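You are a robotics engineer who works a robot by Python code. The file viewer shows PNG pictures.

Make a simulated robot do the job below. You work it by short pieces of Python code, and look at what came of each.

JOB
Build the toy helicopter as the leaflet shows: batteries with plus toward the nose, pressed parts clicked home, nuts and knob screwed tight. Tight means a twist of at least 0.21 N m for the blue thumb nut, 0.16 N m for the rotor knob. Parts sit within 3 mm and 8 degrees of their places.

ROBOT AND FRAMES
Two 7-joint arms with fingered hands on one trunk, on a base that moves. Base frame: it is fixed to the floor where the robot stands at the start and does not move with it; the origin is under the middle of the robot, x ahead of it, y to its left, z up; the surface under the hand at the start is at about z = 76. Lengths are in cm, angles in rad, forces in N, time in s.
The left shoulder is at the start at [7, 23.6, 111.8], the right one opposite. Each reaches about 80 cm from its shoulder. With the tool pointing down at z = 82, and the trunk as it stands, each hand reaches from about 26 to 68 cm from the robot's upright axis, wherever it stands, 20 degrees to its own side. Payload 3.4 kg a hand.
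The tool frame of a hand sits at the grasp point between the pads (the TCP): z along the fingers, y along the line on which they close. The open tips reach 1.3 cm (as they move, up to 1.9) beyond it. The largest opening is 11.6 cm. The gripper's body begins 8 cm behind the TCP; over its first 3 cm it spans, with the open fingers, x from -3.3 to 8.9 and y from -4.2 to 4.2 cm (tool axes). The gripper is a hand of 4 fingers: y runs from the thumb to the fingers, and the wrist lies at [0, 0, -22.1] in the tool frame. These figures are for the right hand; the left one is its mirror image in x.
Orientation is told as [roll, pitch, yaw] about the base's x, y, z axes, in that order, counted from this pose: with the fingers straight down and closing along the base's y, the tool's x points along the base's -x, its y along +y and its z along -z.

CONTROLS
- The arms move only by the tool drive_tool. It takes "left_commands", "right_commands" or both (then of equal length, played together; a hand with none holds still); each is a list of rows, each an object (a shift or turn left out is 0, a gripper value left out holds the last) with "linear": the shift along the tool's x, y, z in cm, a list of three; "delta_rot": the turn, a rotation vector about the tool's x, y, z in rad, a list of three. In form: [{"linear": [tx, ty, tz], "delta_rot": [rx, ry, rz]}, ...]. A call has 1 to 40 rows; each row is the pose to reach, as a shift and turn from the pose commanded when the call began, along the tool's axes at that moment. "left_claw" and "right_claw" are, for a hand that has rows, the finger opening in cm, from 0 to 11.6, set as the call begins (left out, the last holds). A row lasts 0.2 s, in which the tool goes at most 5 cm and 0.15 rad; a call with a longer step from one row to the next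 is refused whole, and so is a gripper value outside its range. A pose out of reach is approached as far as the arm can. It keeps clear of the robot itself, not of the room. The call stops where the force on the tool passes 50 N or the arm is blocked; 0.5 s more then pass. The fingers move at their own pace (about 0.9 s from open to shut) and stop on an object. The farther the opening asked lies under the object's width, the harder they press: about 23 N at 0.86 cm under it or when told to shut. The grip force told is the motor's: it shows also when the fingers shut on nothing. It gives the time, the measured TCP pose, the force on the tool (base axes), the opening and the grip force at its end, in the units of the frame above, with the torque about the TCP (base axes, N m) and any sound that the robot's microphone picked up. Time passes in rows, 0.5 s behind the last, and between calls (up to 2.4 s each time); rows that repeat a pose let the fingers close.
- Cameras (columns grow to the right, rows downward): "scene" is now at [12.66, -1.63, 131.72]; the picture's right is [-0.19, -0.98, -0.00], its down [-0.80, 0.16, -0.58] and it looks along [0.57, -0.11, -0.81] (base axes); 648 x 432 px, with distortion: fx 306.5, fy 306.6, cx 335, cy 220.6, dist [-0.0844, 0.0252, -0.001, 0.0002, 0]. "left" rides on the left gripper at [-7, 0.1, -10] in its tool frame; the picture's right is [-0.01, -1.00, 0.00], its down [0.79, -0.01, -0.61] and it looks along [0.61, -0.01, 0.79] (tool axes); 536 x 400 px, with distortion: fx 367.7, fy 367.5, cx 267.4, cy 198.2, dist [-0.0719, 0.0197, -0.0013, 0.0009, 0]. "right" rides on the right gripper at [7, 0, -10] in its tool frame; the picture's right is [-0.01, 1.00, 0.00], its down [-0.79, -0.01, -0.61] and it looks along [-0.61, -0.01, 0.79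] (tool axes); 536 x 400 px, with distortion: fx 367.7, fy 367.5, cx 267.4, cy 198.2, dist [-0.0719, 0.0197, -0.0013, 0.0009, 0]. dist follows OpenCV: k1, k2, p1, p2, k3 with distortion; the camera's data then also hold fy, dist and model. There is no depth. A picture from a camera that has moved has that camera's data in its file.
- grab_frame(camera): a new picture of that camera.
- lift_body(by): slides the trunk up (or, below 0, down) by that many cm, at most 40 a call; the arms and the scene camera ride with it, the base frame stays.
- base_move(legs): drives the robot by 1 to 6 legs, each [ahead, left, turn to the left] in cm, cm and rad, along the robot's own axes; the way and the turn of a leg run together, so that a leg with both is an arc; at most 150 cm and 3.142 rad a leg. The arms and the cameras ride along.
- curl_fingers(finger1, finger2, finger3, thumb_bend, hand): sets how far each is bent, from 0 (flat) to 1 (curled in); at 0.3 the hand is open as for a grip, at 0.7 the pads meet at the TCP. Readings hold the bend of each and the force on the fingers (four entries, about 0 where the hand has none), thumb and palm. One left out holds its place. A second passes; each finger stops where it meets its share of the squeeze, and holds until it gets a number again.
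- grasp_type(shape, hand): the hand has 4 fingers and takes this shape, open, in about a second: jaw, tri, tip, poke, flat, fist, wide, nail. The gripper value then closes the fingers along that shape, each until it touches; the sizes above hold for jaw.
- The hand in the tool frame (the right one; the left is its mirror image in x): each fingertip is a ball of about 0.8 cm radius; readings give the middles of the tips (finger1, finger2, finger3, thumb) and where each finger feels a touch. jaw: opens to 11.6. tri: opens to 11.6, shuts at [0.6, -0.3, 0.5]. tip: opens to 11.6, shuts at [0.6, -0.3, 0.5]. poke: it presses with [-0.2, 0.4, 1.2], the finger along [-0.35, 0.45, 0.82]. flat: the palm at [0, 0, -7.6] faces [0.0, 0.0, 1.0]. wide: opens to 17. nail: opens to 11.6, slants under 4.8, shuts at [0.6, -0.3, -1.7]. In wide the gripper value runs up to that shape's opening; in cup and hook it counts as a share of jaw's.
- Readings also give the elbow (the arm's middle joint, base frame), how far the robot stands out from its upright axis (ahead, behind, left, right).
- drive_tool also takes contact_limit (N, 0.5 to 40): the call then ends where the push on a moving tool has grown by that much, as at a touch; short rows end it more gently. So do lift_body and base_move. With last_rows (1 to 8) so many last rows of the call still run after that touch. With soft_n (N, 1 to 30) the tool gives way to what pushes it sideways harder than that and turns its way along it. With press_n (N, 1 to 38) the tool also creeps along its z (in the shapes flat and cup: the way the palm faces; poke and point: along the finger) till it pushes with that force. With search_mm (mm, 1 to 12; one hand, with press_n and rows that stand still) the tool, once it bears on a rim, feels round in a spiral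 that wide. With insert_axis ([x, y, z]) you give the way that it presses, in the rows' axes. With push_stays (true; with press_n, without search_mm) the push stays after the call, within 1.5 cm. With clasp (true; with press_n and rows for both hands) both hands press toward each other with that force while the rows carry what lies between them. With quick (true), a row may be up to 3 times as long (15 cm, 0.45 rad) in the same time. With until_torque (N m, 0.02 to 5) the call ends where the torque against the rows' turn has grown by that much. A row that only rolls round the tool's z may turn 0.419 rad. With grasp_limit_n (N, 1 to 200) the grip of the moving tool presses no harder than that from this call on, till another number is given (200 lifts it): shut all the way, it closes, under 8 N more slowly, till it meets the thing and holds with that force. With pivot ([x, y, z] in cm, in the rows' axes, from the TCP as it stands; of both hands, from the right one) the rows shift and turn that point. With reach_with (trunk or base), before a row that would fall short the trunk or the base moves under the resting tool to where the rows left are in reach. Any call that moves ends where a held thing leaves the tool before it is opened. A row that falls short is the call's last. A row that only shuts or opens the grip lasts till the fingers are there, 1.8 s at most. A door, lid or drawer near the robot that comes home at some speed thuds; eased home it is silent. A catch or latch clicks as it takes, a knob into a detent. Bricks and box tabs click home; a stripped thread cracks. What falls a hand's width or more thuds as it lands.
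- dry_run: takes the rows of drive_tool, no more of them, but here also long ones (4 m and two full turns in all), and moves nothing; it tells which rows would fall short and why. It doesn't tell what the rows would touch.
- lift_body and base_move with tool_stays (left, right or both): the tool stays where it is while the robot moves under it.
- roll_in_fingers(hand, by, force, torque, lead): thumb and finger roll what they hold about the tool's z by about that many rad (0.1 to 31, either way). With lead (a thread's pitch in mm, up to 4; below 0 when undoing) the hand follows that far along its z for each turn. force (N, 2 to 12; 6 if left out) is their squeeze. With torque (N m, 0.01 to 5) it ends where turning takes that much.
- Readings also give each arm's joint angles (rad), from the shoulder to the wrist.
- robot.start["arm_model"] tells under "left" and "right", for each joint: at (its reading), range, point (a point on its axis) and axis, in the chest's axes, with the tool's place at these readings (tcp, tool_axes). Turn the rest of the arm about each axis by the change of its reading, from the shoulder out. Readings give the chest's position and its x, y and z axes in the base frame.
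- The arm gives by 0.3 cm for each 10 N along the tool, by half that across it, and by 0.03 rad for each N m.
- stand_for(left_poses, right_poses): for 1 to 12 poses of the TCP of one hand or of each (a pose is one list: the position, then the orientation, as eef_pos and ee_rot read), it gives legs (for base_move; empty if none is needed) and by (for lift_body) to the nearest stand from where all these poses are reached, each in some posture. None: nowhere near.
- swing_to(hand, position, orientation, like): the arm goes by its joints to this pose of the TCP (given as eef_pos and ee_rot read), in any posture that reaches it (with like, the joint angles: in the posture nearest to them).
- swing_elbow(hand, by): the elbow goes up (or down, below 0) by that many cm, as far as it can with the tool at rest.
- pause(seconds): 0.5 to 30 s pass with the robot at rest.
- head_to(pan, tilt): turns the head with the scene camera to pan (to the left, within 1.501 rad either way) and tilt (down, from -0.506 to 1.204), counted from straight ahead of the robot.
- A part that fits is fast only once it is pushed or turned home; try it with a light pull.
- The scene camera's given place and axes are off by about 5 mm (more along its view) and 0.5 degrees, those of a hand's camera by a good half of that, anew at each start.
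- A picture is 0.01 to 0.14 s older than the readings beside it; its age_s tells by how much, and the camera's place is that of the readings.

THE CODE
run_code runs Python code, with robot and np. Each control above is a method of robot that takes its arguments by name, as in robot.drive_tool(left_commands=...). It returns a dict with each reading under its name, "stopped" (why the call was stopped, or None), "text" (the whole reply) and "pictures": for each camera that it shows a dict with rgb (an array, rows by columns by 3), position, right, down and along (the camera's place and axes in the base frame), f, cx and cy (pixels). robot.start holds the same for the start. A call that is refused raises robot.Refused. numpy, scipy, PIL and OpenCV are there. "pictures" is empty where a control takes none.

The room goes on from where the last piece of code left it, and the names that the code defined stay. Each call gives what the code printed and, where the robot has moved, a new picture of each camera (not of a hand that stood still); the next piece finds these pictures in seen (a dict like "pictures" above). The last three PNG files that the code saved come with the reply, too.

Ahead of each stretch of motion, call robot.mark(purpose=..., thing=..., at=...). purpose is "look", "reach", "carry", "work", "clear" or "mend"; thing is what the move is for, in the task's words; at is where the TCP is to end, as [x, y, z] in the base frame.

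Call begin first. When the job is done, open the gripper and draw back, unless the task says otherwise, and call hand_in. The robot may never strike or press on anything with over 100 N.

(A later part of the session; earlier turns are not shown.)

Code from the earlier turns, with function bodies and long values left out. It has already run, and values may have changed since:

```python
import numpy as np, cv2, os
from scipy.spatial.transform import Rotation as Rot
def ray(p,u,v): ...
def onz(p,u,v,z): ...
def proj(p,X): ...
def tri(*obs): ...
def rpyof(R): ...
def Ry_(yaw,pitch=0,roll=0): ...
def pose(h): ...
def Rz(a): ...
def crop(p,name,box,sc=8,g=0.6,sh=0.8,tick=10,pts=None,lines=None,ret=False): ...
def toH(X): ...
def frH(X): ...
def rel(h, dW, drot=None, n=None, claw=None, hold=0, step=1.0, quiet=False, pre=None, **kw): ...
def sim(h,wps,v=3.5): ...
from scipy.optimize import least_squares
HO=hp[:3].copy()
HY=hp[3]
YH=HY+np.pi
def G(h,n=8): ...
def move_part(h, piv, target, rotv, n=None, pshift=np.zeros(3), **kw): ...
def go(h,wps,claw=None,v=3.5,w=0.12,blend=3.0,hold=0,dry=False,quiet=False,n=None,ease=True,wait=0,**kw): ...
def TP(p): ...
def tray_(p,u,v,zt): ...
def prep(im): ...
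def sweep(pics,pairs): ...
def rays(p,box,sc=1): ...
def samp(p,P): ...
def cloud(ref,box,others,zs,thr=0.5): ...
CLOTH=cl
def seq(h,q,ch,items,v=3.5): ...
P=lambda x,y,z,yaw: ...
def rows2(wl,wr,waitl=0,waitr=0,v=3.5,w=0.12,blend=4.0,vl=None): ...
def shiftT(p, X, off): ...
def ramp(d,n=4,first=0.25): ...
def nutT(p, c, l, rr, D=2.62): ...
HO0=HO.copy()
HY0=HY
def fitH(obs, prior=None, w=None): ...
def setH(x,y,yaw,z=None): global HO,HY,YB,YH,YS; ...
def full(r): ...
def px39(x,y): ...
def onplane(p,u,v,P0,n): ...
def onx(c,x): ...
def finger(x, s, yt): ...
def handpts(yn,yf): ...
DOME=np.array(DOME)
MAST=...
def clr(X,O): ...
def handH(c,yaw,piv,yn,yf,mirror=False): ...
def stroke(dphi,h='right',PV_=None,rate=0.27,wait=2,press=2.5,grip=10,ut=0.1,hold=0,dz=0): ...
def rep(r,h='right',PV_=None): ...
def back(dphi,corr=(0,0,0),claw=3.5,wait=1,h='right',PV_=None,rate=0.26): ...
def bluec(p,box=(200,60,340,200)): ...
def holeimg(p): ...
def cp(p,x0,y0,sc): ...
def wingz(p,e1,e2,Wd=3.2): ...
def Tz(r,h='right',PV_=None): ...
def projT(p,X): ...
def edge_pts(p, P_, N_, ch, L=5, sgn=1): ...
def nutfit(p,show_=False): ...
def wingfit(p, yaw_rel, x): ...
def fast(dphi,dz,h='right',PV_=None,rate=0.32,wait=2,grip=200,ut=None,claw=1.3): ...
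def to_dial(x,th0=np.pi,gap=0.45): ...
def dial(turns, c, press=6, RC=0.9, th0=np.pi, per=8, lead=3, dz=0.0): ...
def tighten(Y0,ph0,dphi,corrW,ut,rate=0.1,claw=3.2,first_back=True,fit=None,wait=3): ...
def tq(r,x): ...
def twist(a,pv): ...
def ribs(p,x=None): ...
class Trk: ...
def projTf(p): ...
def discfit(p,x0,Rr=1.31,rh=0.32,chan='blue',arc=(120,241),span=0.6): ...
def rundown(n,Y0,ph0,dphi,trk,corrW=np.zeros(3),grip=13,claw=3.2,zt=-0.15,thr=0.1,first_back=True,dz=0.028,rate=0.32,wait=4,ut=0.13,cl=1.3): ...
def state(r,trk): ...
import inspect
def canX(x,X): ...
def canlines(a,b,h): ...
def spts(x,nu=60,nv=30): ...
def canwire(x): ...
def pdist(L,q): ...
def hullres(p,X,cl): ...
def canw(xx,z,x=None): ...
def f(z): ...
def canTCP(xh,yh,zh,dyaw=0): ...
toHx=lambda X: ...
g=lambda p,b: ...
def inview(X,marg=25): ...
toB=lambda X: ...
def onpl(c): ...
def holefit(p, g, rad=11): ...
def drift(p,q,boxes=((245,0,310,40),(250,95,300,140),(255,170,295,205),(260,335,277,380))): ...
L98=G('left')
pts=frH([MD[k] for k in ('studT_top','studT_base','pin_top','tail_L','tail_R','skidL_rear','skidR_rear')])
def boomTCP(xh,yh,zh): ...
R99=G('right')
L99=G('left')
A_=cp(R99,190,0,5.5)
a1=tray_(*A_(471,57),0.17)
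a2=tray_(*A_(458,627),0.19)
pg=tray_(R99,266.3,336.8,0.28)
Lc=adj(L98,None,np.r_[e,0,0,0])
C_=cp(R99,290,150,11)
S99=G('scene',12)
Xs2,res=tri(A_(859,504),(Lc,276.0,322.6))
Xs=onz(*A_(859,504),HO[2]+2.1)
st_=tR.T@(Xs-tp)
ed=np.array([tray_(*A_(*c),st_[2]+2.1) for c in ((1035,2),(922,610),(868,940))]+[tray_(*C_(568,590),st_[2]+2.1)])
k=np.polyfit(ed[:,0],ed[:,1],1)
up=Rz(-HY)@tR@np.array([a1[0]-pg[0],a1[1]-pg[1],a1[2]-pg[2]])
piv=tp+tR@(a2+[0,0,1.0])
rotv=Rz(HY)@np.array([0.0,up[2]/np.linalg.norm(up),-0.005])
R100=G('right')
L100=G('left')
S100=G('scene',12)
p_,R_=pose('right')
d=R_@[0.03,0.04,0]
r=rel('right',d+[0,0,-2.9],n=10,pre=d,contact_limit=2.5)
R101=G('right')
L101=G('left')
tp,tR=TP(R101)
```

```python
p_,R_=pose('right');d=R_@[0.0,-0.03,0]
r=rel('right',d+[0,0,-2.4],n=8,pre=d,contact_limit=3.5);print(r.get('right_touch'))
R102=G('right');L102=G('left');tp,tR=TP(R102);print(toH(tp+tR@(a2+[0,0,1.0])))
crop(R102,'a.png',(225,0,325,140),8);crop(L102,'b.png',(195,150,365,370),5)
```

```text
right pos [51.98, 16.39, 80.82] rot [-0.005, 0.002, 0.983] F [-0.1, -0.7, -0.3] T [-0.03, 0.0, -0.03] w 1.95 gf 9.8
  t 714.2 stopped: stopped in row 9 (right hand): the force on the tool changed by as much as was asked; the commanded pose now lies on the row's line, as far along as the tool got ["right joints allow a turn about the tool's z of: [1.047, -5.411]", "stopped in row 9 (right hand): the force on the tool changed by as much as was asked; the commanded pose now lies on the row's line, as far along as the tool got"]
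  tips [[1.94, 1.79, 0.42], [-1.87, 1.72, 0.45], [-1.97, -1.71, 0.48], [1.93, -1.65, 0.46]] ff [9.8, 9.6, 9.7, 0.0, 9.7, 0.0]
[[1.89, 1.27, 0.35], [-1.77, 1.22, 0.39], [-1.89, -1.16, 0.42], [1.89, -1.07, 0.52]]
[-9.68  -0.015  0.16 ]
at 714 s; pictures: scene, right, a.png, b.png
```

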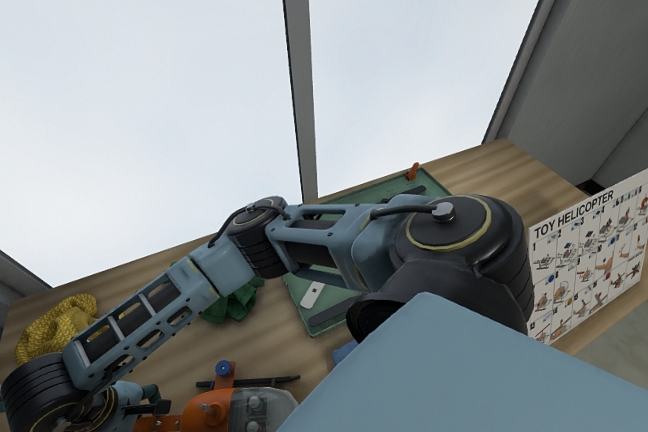

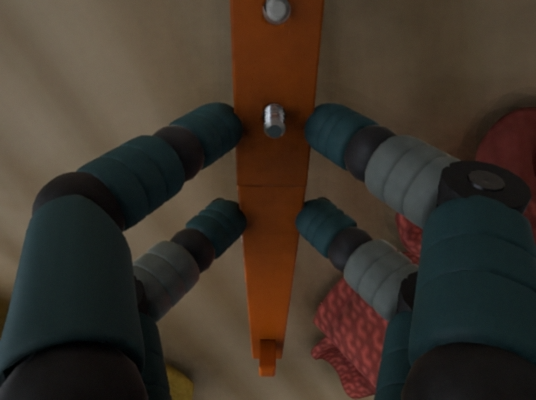

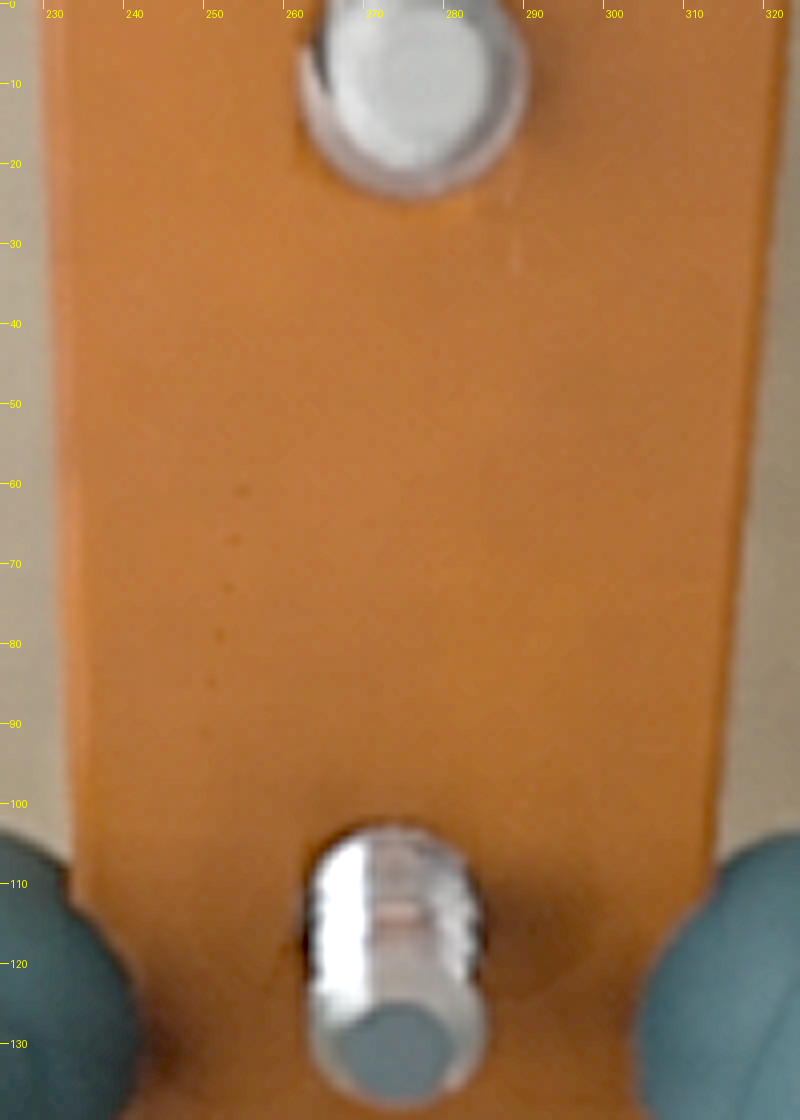

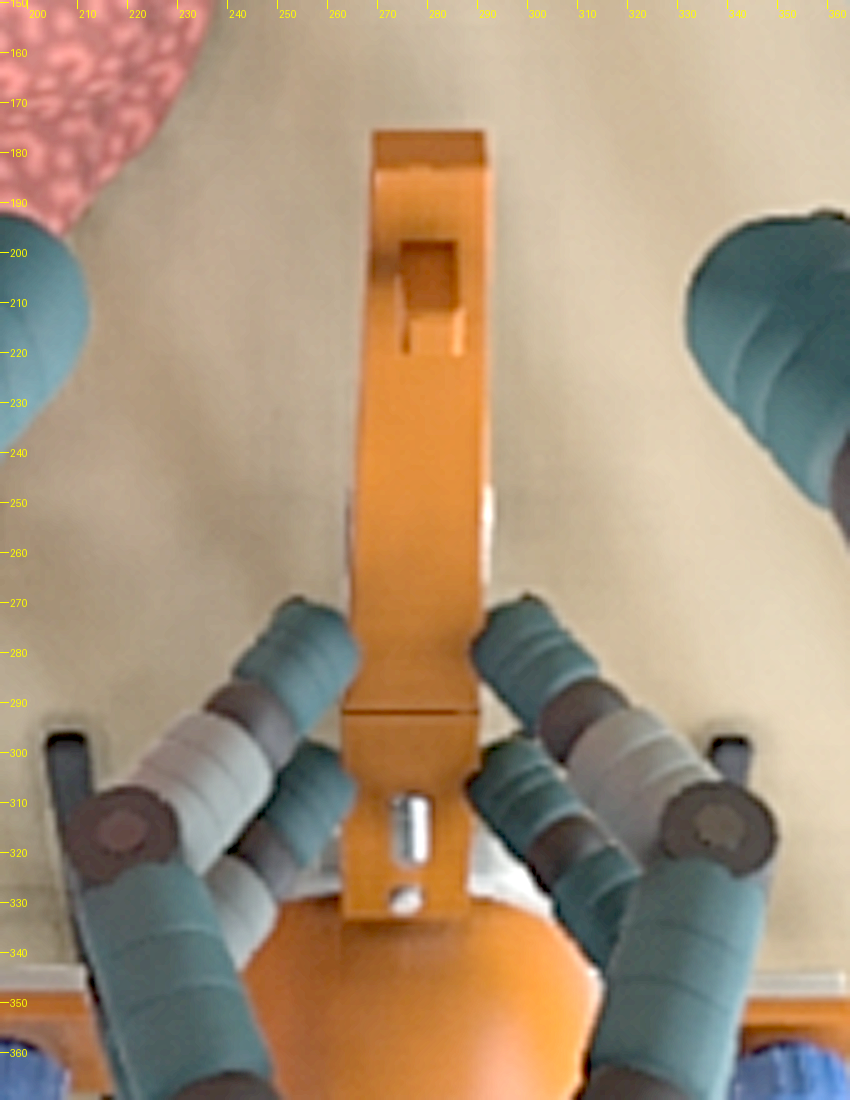

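```python
tp,tR=TP(R102);Xs=tp+tR@tray_(R102,274.3,131.5,-0.95);print('stud top',Xs,toH(Xs))
CW=CLOTH@Rz(HY0).T+HO0;CH=toH(CW);print(len(CH))
for x0 in range(-34,-12,3):
    m=(CH[:,0]>x0)&(CH[:,0]<x0+3);print(x0,[ (y0,round(float(CH[m&(CH[:,1]>y0-2)&(CH[:,1]<y0)][:,2].max()),1)) for y0 in (-2,-4,-6,-8,-10,-12) if (m&(CH[:,1]>y0-2)&(CH[:,1]<y0)).any()])
def handW(p,R,yn,yf,left=False):
    X=handpts(yn,yf).copy()
    if left:X[:,0]*=-1
    W=np.array([[4.2*np.cos(t),4.2*np.sin(t),z,0] for t in np.linspace(0,6.28,12) for z in (-14,-18,-22,-26)]);X=np.vstack([X,W])
    X[:,:3]=X[:,:3]@R.T+p;return X
def gap(A,B):
    D=np.linalg.norm(A[:,None,:3]-B[None,:,:3],axis=2)-A[:,3:]-B[:,3][None];return D.min()
def leanR(yaw,a):  # wrist toward the nose by a
    return Rot.from_rotvec(a*Rz(HY)[:,1]).as_matrix()@Ry_(yaw)
RL=leanR(YH,-0.25);pL=frH([-21.3,0,0.5])-RL@[1.9,0,0.45];print(toH(pL),toH(pL-22.1*RL[:,2]))
XL=handW(pL,RL,2.6,2.6,True);print('left-cloth',clr(XL,CW))
PV=np.array([1.92,-0.08,0.5])
for yw in (1.75,1.3,0.955,0.6,0.2):
    R=Ry_(yw);p=frH([-9.77,0,1.8])-R@PV;X=handW(p,R,2.4,2.4);XH=X.copy();XH[:,:3]=toH(X[:,:3])
    print(yw,'left %.1f dome %.1f mast %.1f'%(gap(X,XL),clr(XH,DOME),clr(XH,MAST)))
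print('now',gap(handW(*pose('right'),2.4,2.4),XL))
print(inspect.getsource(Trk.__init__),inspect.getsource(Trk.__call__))
```

```text
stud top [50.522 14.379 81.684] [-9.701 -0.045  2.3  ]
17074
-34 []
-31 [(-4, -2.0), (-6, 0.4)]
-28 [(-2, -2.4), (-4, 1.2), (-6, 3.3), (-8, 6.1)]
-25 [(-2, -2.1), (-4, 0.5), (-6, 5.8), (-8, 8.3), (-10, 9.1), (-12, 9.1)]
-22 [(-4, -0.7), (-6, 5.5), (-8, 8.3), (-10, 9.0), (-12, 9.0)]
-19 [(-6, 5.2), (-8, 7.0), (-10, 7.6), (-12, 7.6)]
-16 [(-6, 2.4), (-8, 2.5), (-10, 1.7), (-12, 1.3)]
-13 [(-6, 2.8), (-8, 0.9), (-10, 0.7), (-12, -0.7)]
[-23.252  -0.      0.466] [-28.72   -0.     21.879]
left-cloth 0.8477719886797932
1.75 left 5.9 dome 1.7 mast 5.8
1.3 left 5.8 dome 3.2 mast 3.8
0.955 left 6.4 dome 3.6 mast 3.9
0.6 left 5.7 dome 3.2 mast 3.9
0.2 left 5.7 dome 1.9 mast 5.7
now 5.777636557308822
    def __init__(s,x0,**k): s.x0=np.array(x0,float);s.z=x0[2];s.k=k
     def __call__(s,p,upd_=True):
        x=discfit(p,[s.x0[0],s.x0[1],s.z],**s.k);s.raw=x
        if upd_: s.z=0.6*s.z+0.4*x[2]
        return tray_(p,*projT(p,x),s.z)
at 714 s; pictures: none, as the robot has not moved
```

```python
def Lpair(p,far=True):
    o,d=ray(p,*((271.8,212.5) if far else (274,122)));return o+d*(13.73 if far else 11.63)
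pl,Rl=pose('left');print(Rl.T@(Lpair(L102)-pl),Rl.T@(Lpair(L102,False)-pl))
B_=cp(L102,195,150,5)
e1=onz(*B_(373,168),HO[2]+1.0);e2=onz(*B_(488,166),HO[2]+1.0);print(toH(e1),toH(e2),toH(onz(*B_(410,825),HO[2]+1.0)))
robot.mark(purpose='reach',thing='tail boom (to steady the helicopter)',at=[float(v) for v in pL])
r=go('left',[(pL+[0,0,4.2]+0.3*Rz(HY)[:,1],RL)],claw=3.2,v=2.5,w=0.1)
L103=G('left');crop(L103,'a.png',(190,90,360,400),3.4);A_=cp(L103,190,90,3.4);print(toH(Lpair(L103)))
```

```text
[ 1.746 -0.008  0.585] [-1.975 -0.01   0.496]
[-24.057  -0.957   1.   ] [-24.105   0.555   1.   ] [-9.484 -0.101  1.   ]
left pos [58.61, 25.31, 84.05] rot [-0.002, 0.25, 0.952] F [0.3, -0.3, 0.0] T [0.03, -0.02, 0.03] w 3.11 gf 0.1
  t 716.0 stopped: None ["left joints allow a turn about the tool's z of: [2.793, -3.142]"]
[-21.398   0.343   4.655]
at 716 s; pictures: scene, left, a.png
```

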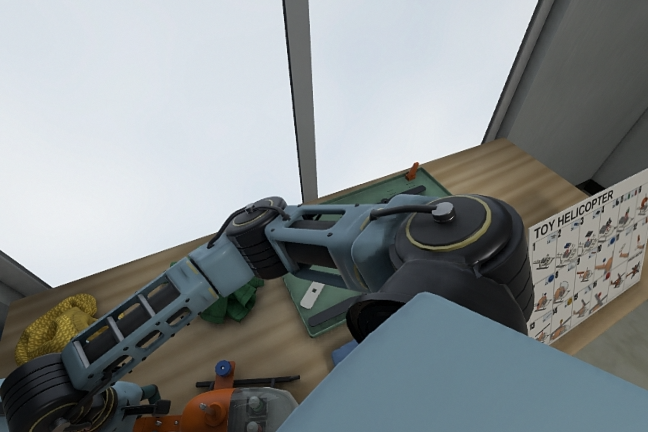

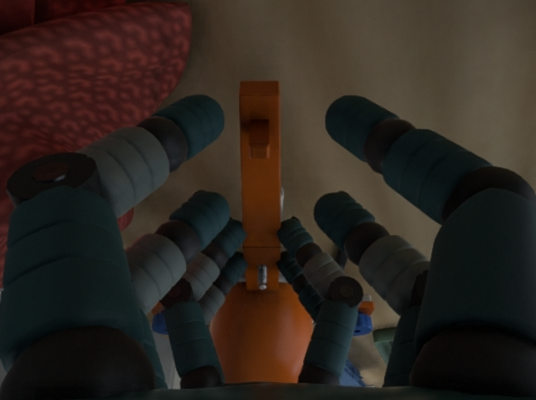

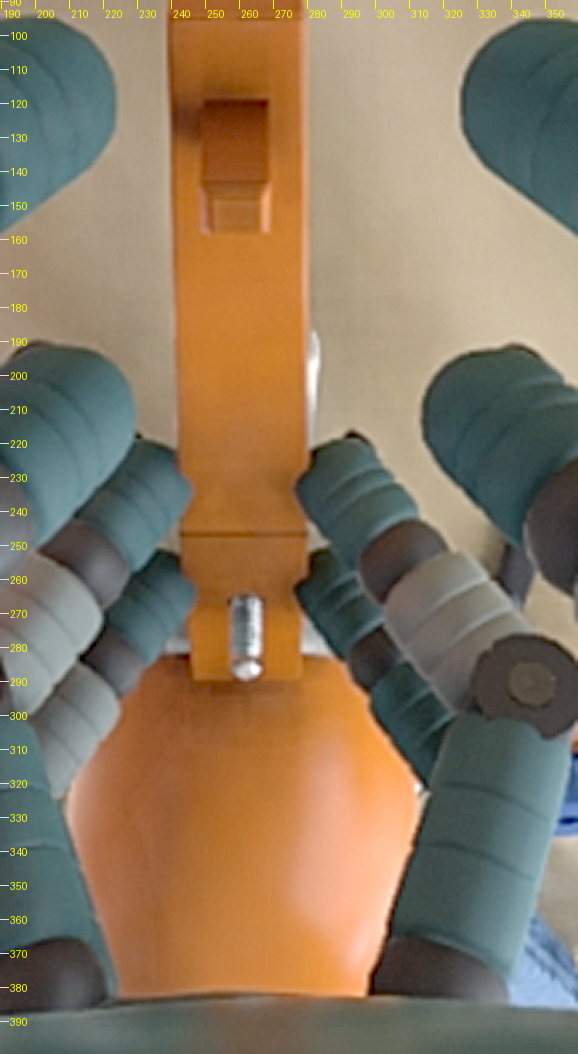

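```python
def fit4(obs,x0=None,zs=1.0):
    def f(x): return np.r_[np.concatenate([proj(p,x[:3]+Rz(x[3])@np.array(k,float))-[u,v] for k,(p,u,v) in obs]),(x[2]-HO[2])/zs,(x[3]-HY)/0.05]
    s_=least_squares(f,np.r_[HO,HY] if x0 is None else x0);print('fit',s_.x,s_.fun.round(1));return s_.x
x=fit4([([-23.6,-0.79,1],(L103,239.6,94.7)),([-23.6,0.79,1],(L103,279.0,94.7)),([-12.43,-1.2,1],A_(179,533)),([-12.43,1.2,1],A_(307,533)),([-6.09,-1.2,1],A_(190,679)),([-6.09,1.2,1],A_(301,679))])
tgt=x[:3]+Rz(x[3])@[-21.3,0,0.5];d=tgt-Lpair(L103);print(Rz(-HY)@d)
dh=d*[1,1,0]
r=rel('left',d,n=5,pre=dh+[0,0,-1.2],contact_limit=4)
L104=G('left');crop(L104,'a.png',(190,60,360,400),3.2);print(r.get('left_touch'))
```

```text
fit [45.098  6.824 79.408 -2.185] [-1.1  0.1  1.   0.2 -0.5 -0.2  0.7 -0.1  0.4 -0.2 -0.5 -0.1  0.   0. ]
[-0.303 -0.495 -4.131]
left pos [58.41, 25.72, 79.95] rot [-0.002, 0.25, 0.952] F [-0.3, 0.2, -0.9] T [0.02, 0.01, -0.01] w 3.11 gf 0.1
  t 718.1 stopped: None ["left joints allow a turn about the tool's z of: [2.618, -3.316]"]
  tips [[-1.87, 2.26, 0.43], [1.91, 2.39, 0.34], [1.91, -2.33, 0.52], [-1.95, -2.43, 0.53]] ff [0.1, 0.0, 0.0, 0.0, 0.0, 0.1]
None
at 718 s; pictures: scene, left, a.png
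```

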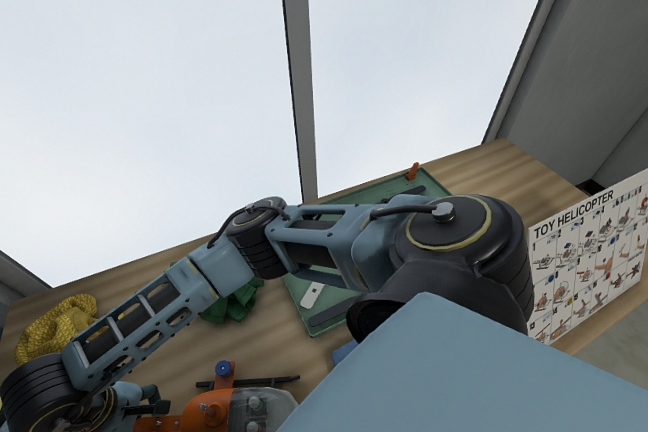

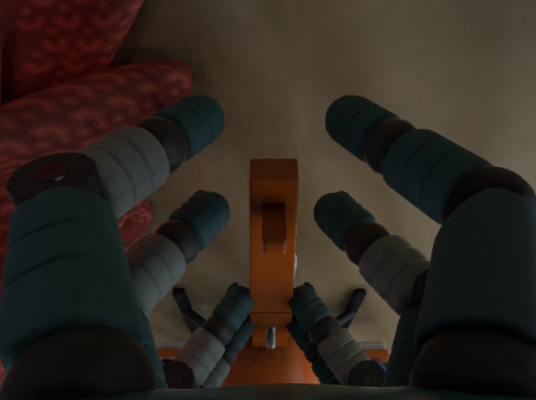

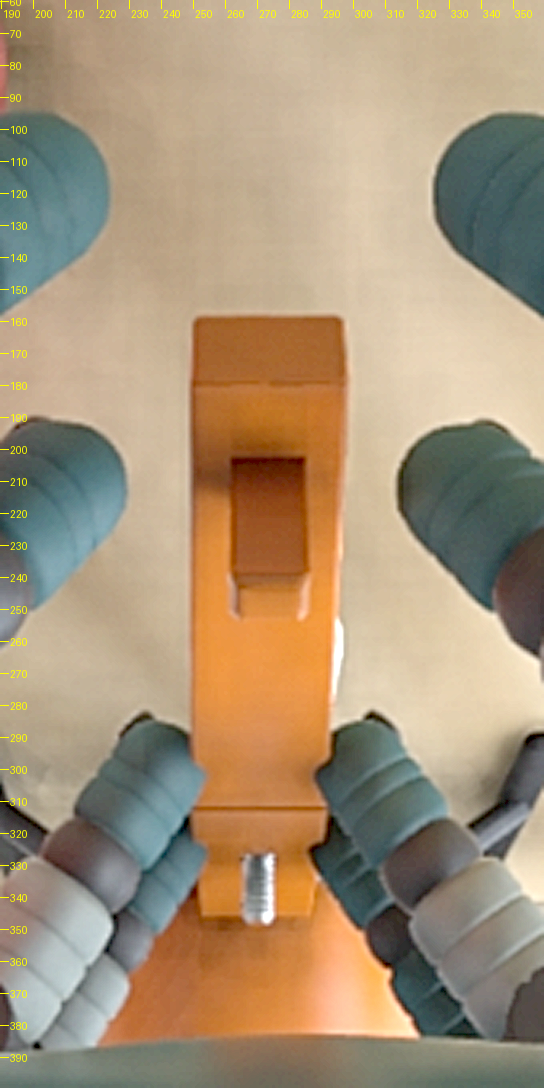

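```python
x=fit4([([-23.6,-0.79,1],(L104,249.7,179.3)),([-23.6,0.79,1],(L104,298,179.3)),([-12.43,-1.2,1],(L104,249.5,311.5)),([-12.43,1.2,1],(L104,291.5,311.5)),([-6.09,-1.2,1],(L104,252.3,345.5)),([-6.09,1.2,1],(L104,287,345.5))])
c=(Lpair(L104)-x[:3])@Rz(x[3]);print(c)
d=Rz(x[3])@[0,-c[1],np.clip(0.48-c[2],-0.3,0.3)]
r=rel('left',d,n=1,hold=3,claw=0,grasp_limit_n=12);print(r.get('left_touch'),r['right_force'],r['right_wrist_torque'])
L105=G('left');crop(L105,'a.png',(190,60,360,400),3.2)
```

```text
fit [45.287  6.75  79.321 -2.183] [-1.   0.1  1.   0.2 -0.6  0.   0.6  0.1  0.1 -0.5 -0.1 -0.5 -0.1  0.1]
[-21.187  -0.032   0.529]
left pos [58.46, 25.79, 79.93] rot [-0.002, 0.25, 0.952] F [-0.4, 0.2, -1.1] T [-0.02, -0.01, -0.02] w 0.03 gf 12.1
  t 720.1 stopped: None ["left joints allow a turn about the tool's z of: [2.618, -3.316]"]
  tips [[-1.96, 0.69, 0.5], [1.87, 1.36, 0.34], [1.84, -1.41, 0.37], [-2.02, -0.29, 0.39]] ff [0.0, 10.7, 10.8, 0.0, 0.0, 0.0]
[None, [1.93, 0.91, 0.38], [1.84, -0.82, 0.51], None] [-0.3, -2.4, 0.4] [-0.04, 0.03, 0.03]
at 720 s; pictures: scene, left, a.png
```

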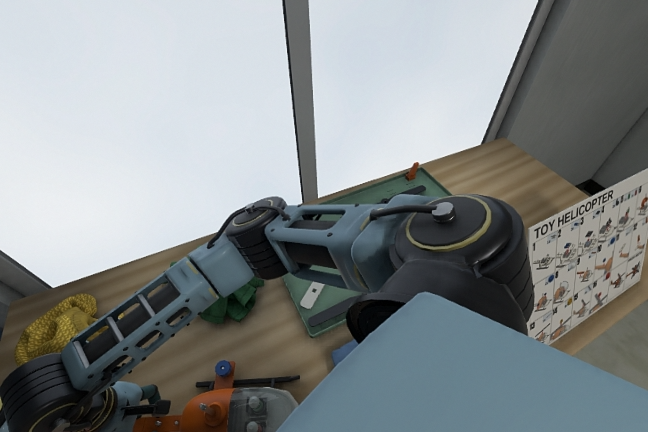

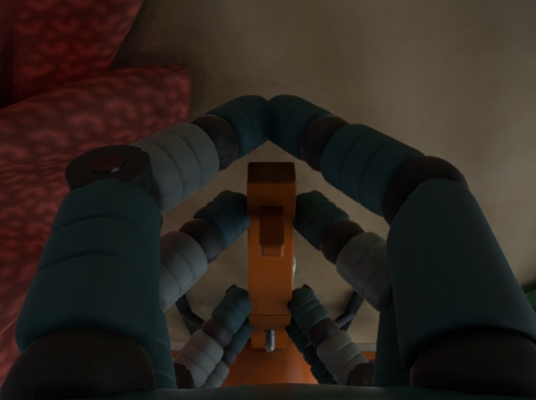

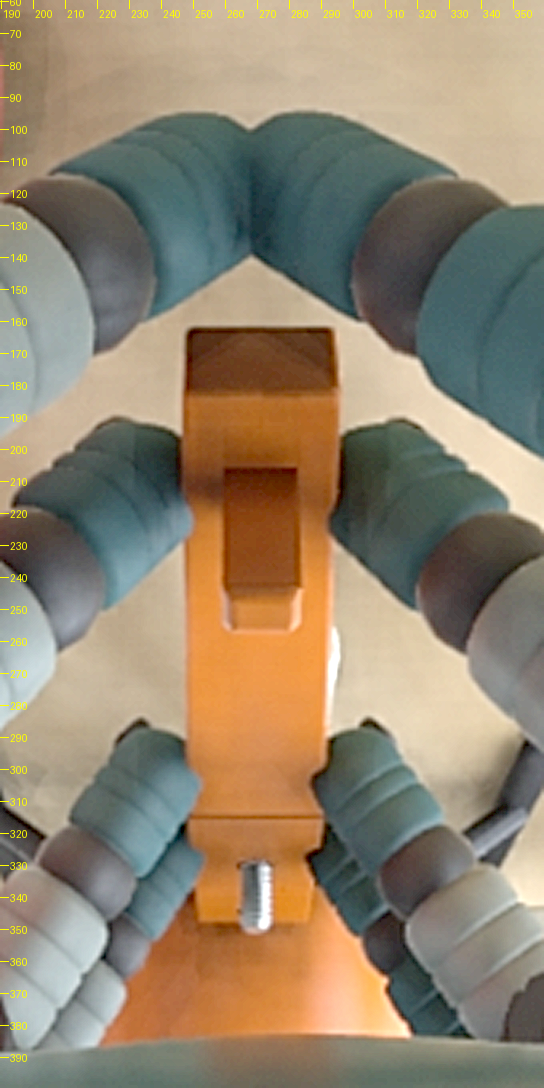

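```python
p_,R_=pose('right');Yn=1.72;NC=np.array([68.94,-35.38,78.0])
t=NC-Ry_(Yn)@[1.917,-0.048,0];t[2]=81.3
wps=[(p_+[0,0,3],R_),P(53.5,12,88,1.05),P(56,-4,89.5,1.3),P(62,-22,88,1.6),P(t[0],t[1],84,Yn),P(*t,Yn)];sim('right',wps)
robot.mark(purpose='reach',thing='blue thumb nut',at=[float(t[0]),float(t[1]),77.85])
r=go('right',wps,claw=3.5,wait=2,v=3.6,blend=5)
R106=G('right');L106=G('left');trk=Trk([1.9,-0.05,3.3]);x=discfit(R106,[1.9,-0.05,3.3],span=1.0);print(x,TP(R106)[0])
crop(R106,'a.png',(170,0,370,240),4,pts=TP(R106)[0]+TP(R106)[1]@x);crop(L106,'b.png',(220,140,330,380),4.5)
```

```text
maxerr 0.0 minmargin 0.3 leaf 20.1 min elbow z 106.6 end [ 0.959  1.494 -1.419  1.608 -1.637  1.114  0.331] [ 43.192 -43.482 117.003]
right pos [68.31, -33.53, 81.11] rot [0.002, -0.002, 1.708] F [-0.1, 0.1, -0.8] T [-0.01, 0.02, 0.0] w 3.62 gf 0.0
  t 726.2 stopped: None ["right joints allow a turn about the tool's z of: [2.618, -3.316]"]
[ 1.84  -0.404  3.05 ] [ 68.125 -33.539  81.055]
at 726 s; pictures: scene, right, a.png, b.png
```

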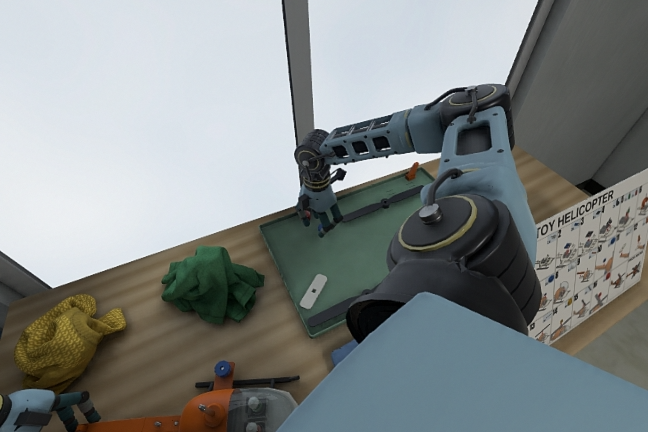

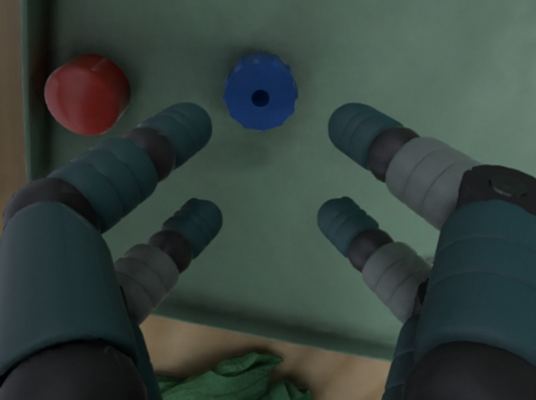

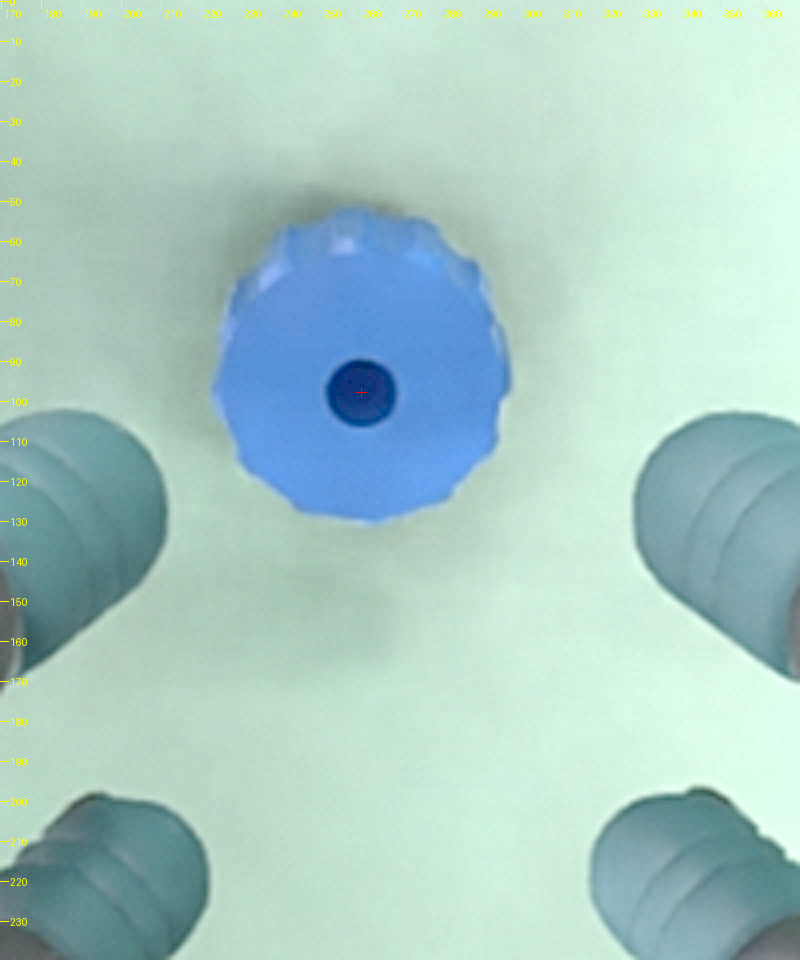

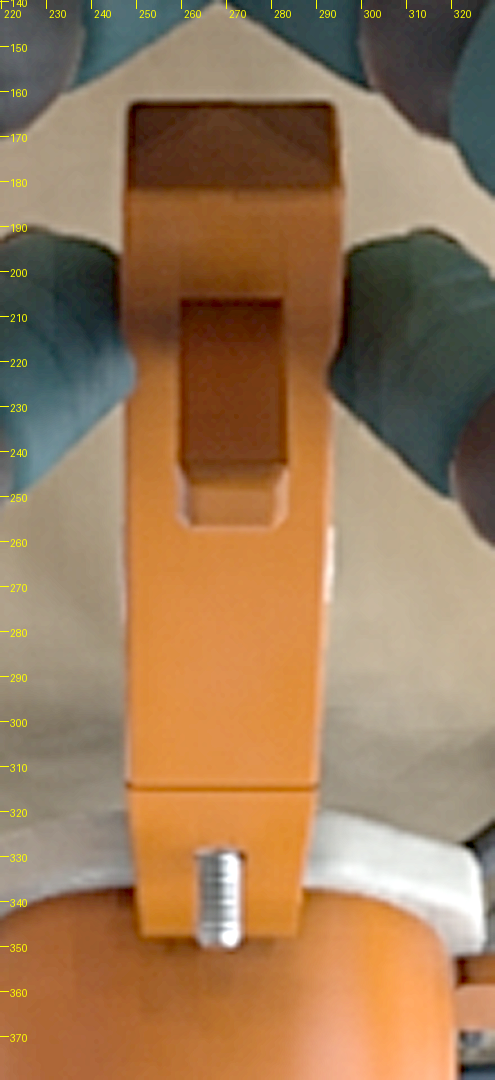

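```python
NEAR=np.array([1.917,-0.048,0.45]);tp,tR=TP(R106)
d=tR@(x-[NEAR[0],NEAR[1],-0.12]);print(d)
r=rel('right',d,n=3,pre=d*[1,1,0.35])
R107=G('right',4);trk=Trk([1.9,-0.05,-0.12]);x=trk(R107);print(x,trk.raw)
crop(R107,'a.png',(170,40,370,240),4)
```

```text
[ 0.336  0.132 -3.17 ]
right pos [68.69, -33.33, 77.98] rot [0.004, -0.002, 1.708] F [0.2, -0.1, 0.9] T [-0.02, 0.0, -0.01] w 3.62 gf 0.1
  t 727.5 stopped: None ["right joints allow a turn about the tool's z of: [2.618, -3.316]"]
  tips [[1.98, 2.6, 0.38], [-2.0, 2.52, 0.37], [-1.93, -2.62, 0.38], [1.91, -2.52, 0.5]] ff [0.1, 0.1, 0.0, 0.0, 0.0, 0.1]
[ 2.015  0.01  -0.15 ] [ 2.039  0.009 -0.195]
at 727 s; pictures: scene, right, a.png
```

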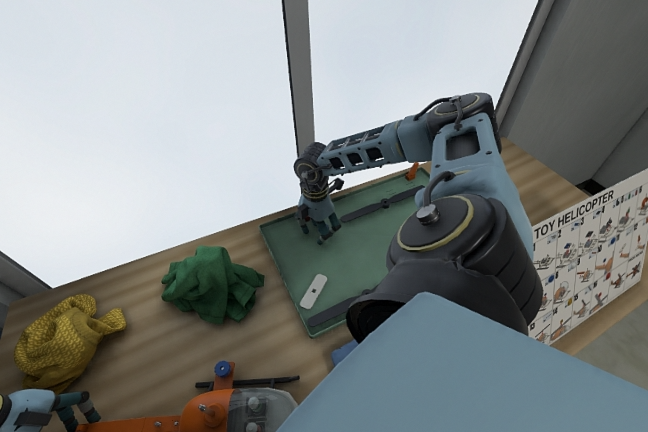

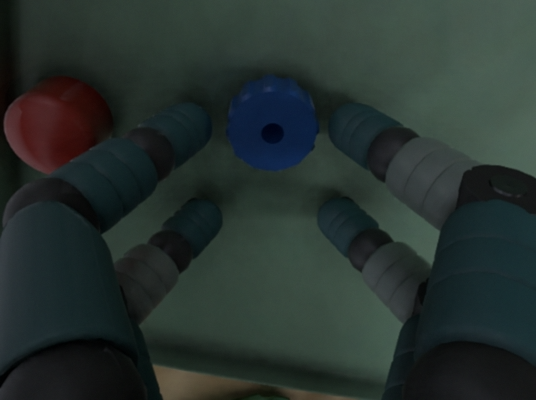

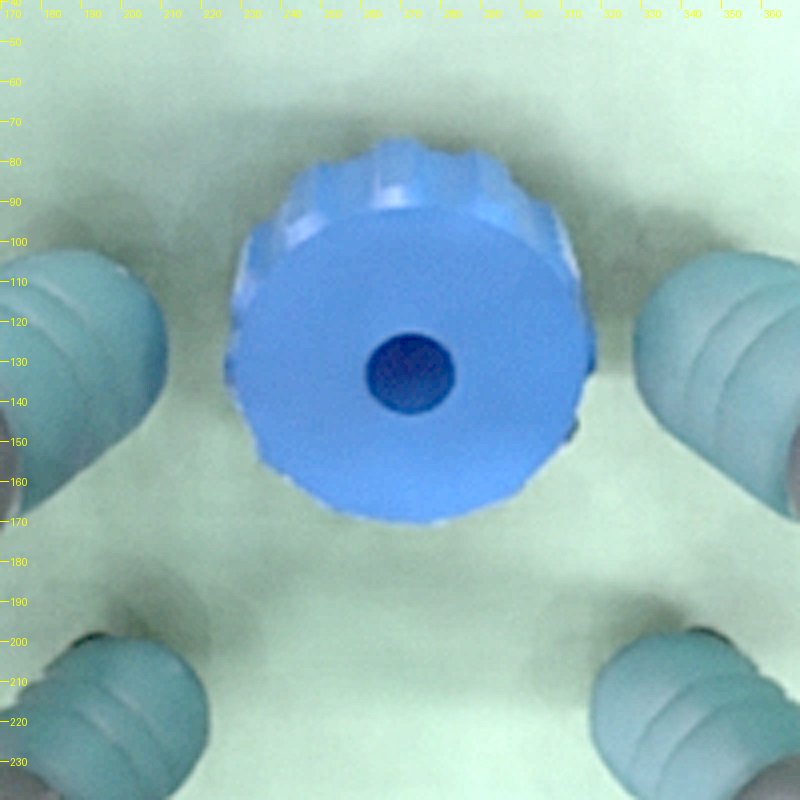

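```python
p_,R_=pose('right');d=R_@[0.11,0.06,0.0]
r=rel('right',d,n=1,hold=3,claw=0,grasp_limit_n=10);print(r.get('right_touch'))
R108=G('right',4);x=trk(R108);print(x,trk.raw)
crop(R108,'a.png',(170,40,370,240),4)
```

```text
right pos [68.58, -33.65, 77.83] rot [0.002, -0.002, 1.708] F [0.4, -0.4, -0.2] T [0.01, -0.03, -0.01] w 2.31 gf 0.1
  t 728.8 stopped: None ["right joints allow a turn about the tool's z of: [2.618, -3.316]"]
  tips [[1.96, 2.32, 0.41], [-1.95, 1.21, 0.36], [-1.9, -1.4, 0.38], [1.82, -2.06, 0.42]] ff [0.0, 0.0, 0.1, 0.0, 0.0, 0.1]
None
[ 1.836 -0.09  -0.18 ] [ 1.86  -0.09  -0.225]
at 730 s; pictures: scene, right, a.png
```

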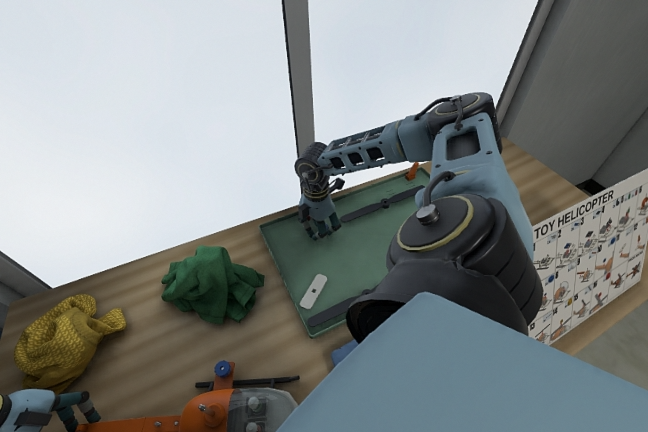

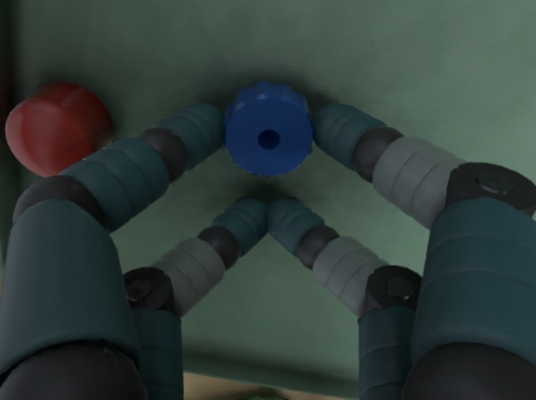

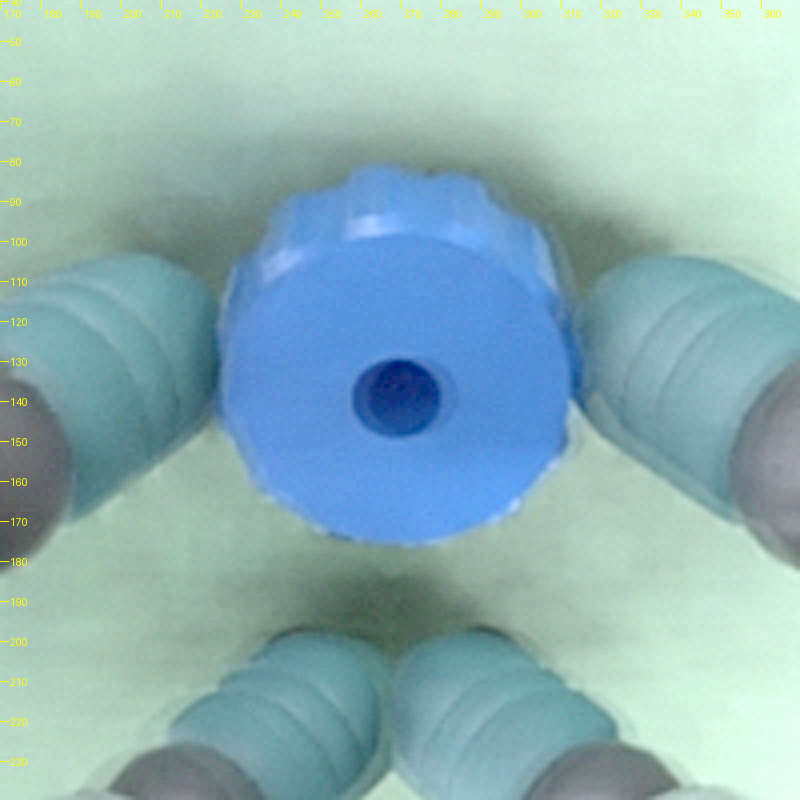

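```python
STT=np.array([50.52,14.38,81.6]);p_,R_=pose('right');Rn=Ry_(Yn)
t=STT-Rn@[1.87+2.0,-0.08,1.25+1.0];print(t,toH(t))
wps=[(p_+[0,0,2.5],R_),P(63,-24,87,Yn),P(56,-4,89,Yn),P(t[0]+1.5,t[1]-3,87.5,Yn),(t,Rn)];sim('right',wps)
robot.mark(purpose='carry',thing='blue thumb nut',at=[float(v) for v in STT-Rn@[1.87,-0.08,0.6]])
r=go('right',wps,v=3.2,blend=5);print(r['right_finger forces'],r.get('right_touch'))
R109=G('right',4);L109=G('left',4);x=trk(R109);print(x,trk.raw)
crop(R109,'a.png',(190,0,350,200),5.5,pts=[STT]);A_=cp(R109,190,0,5.5);crop(L109,'b.png',(200,280,340,400),6)
```

```text
[49.866 18.195 83.85 ] [-12.436  -2.787   4.467]
  maxerr 0.0 minmargin 0.3 leaf 19.9 min elbow z 106.2 end [ 1.053  0.129 -1.449  1.565 -2.085  1.61   1.598] [ 52.75  -12.154 106.206]
right pos [49.58, 18.21, 83.87] rot [-0.004, 0.001, 1.725] F [0.3, 0.5, -0.6] T [0.0, 0.04, -0.01] w 1.54 gf 9.5
  t 735.5 stopped: None ["right joints allow a turn about the tool's z of: [1.745, -4.712]"]
[7.3, 0.0, 0.0, 0.0, 7.1, 0.0] [[2.03, 1.37, 0.41], None, None, [1.81, -1.22, 0.36]]
[ 1.8  -0.09 -0.18] [ 1.8  -0.09 -0.18]
at 735 s; pictures: scene, right, a.png, b.png
```

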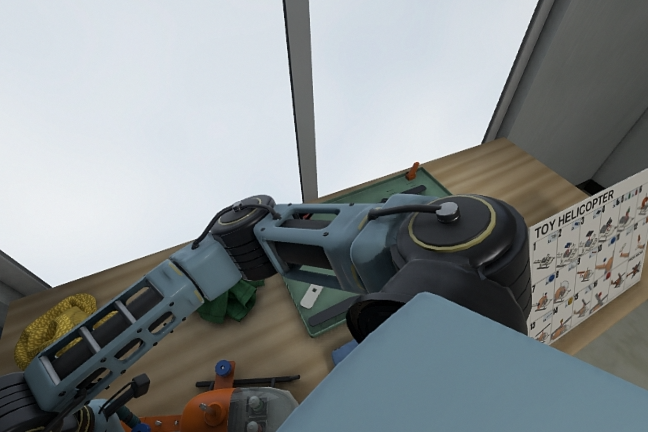

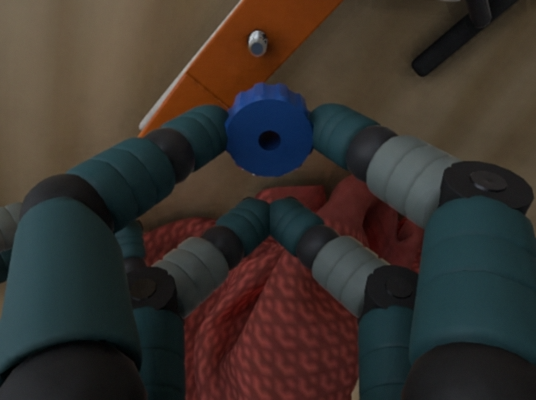

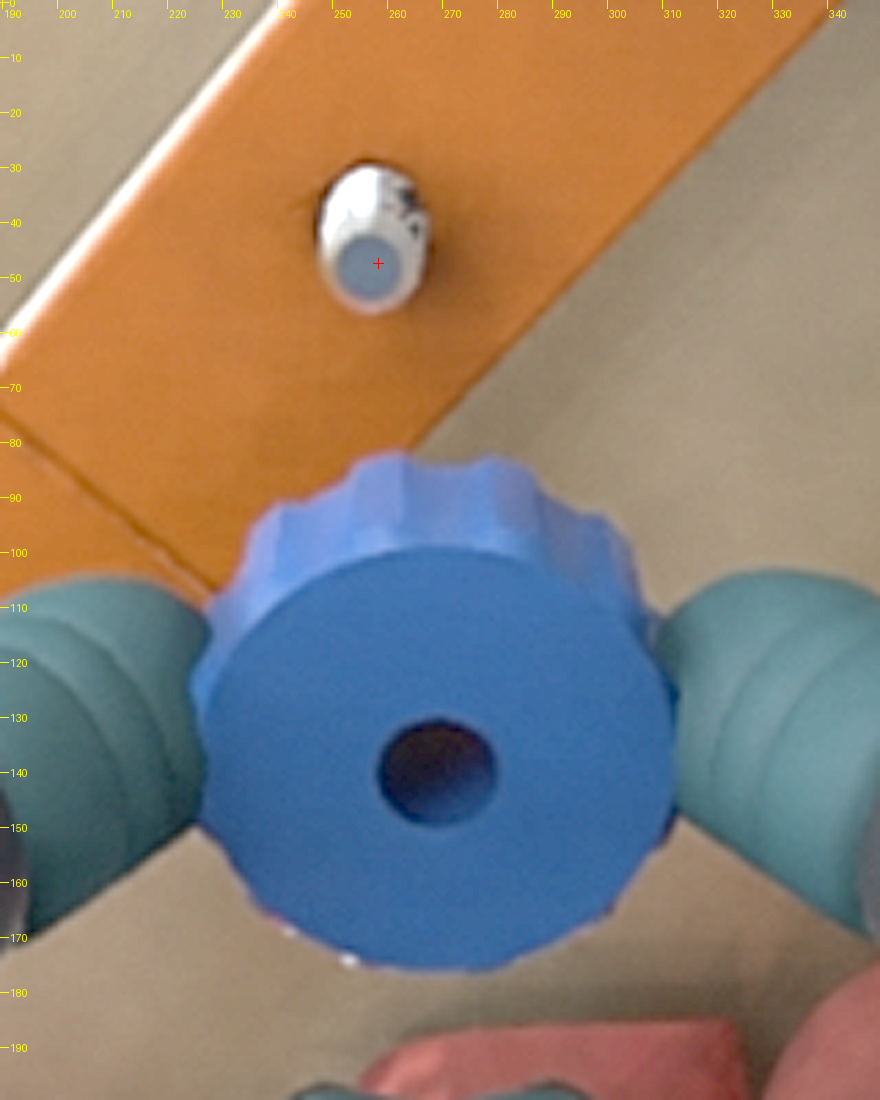

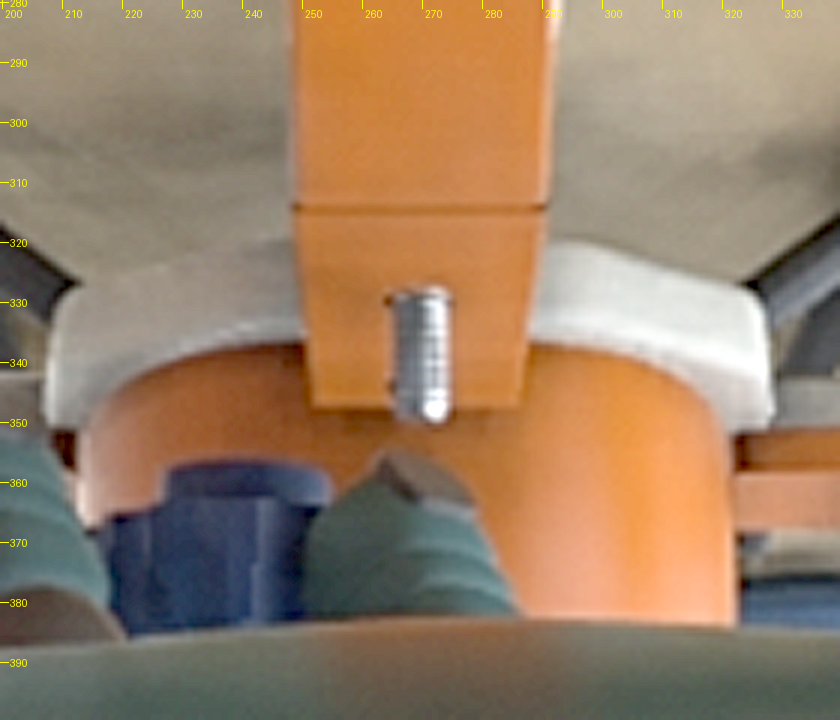

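```python
tp,tR=TP(R109)
for zt in (3.2,3.4,3.6):
    e=[tray_(*A_(*c),zt) for c in ((305,2),(2,372),(828,2),(415,448))];u=(e[1]-e[0])/np.linalg.norm(e[1]-e[0]);print(zt,np.linalg.norm(np.cross(u,e[2]-e[0])),np.linalg.norm(np.cross(u,e[3]-e[0])))
Xs=onz(*A_(368,266),STT[2]);s_t=tR.T@(Xs-tp);print(s_t)
d=tR@(s_t-[1.81,-0.09,1.27]);print(d,rpyof(tR))
r=rel('right',d+[0,0,0.35],n=3)
R110=G('right',4);L110=G('left',4);tp,tR=TP(R110);print(tR.T@(Xs-tp),trk(R110))
crop(L110,'b.png',(200,280,340,400),6)
```

```text
3.2 2.253577826012044 2.325811933701898
3.4 2.2875657430370997 2.360889268110372
3.6 2.3215536600621562 2.3959666025188464
[ 3.848 -0.463  2.273]
[ 0.686 -1.958 -0.998] [-0.005  0.002  1.725]
right pos [50.26, 16.29, 83.27] rot [-0.004, 0.001, 1.725] F [-0.5, 0.5, 0.4] T [0.01, -0.03, 0.06] w 1.54 gf 10.3
  t 736.7 stopped: None ["right joints allow a turn about the tool's z of: [1.745, -4.712]"]
  tips [[1.87, 1.88, 0.38], [-1.99, 0.51, 0.42], [-1.89, -0.58, 0.39], [1.85, -1.92, 0.38]] ff [7.2, 0.0, 0.0, 0.1, 7.2, 0.0]
[1.859 0.064 1.59 ] [ 1.8  -0.09 -0.18]
at 737 s; pictures: scene, right, b.png
```

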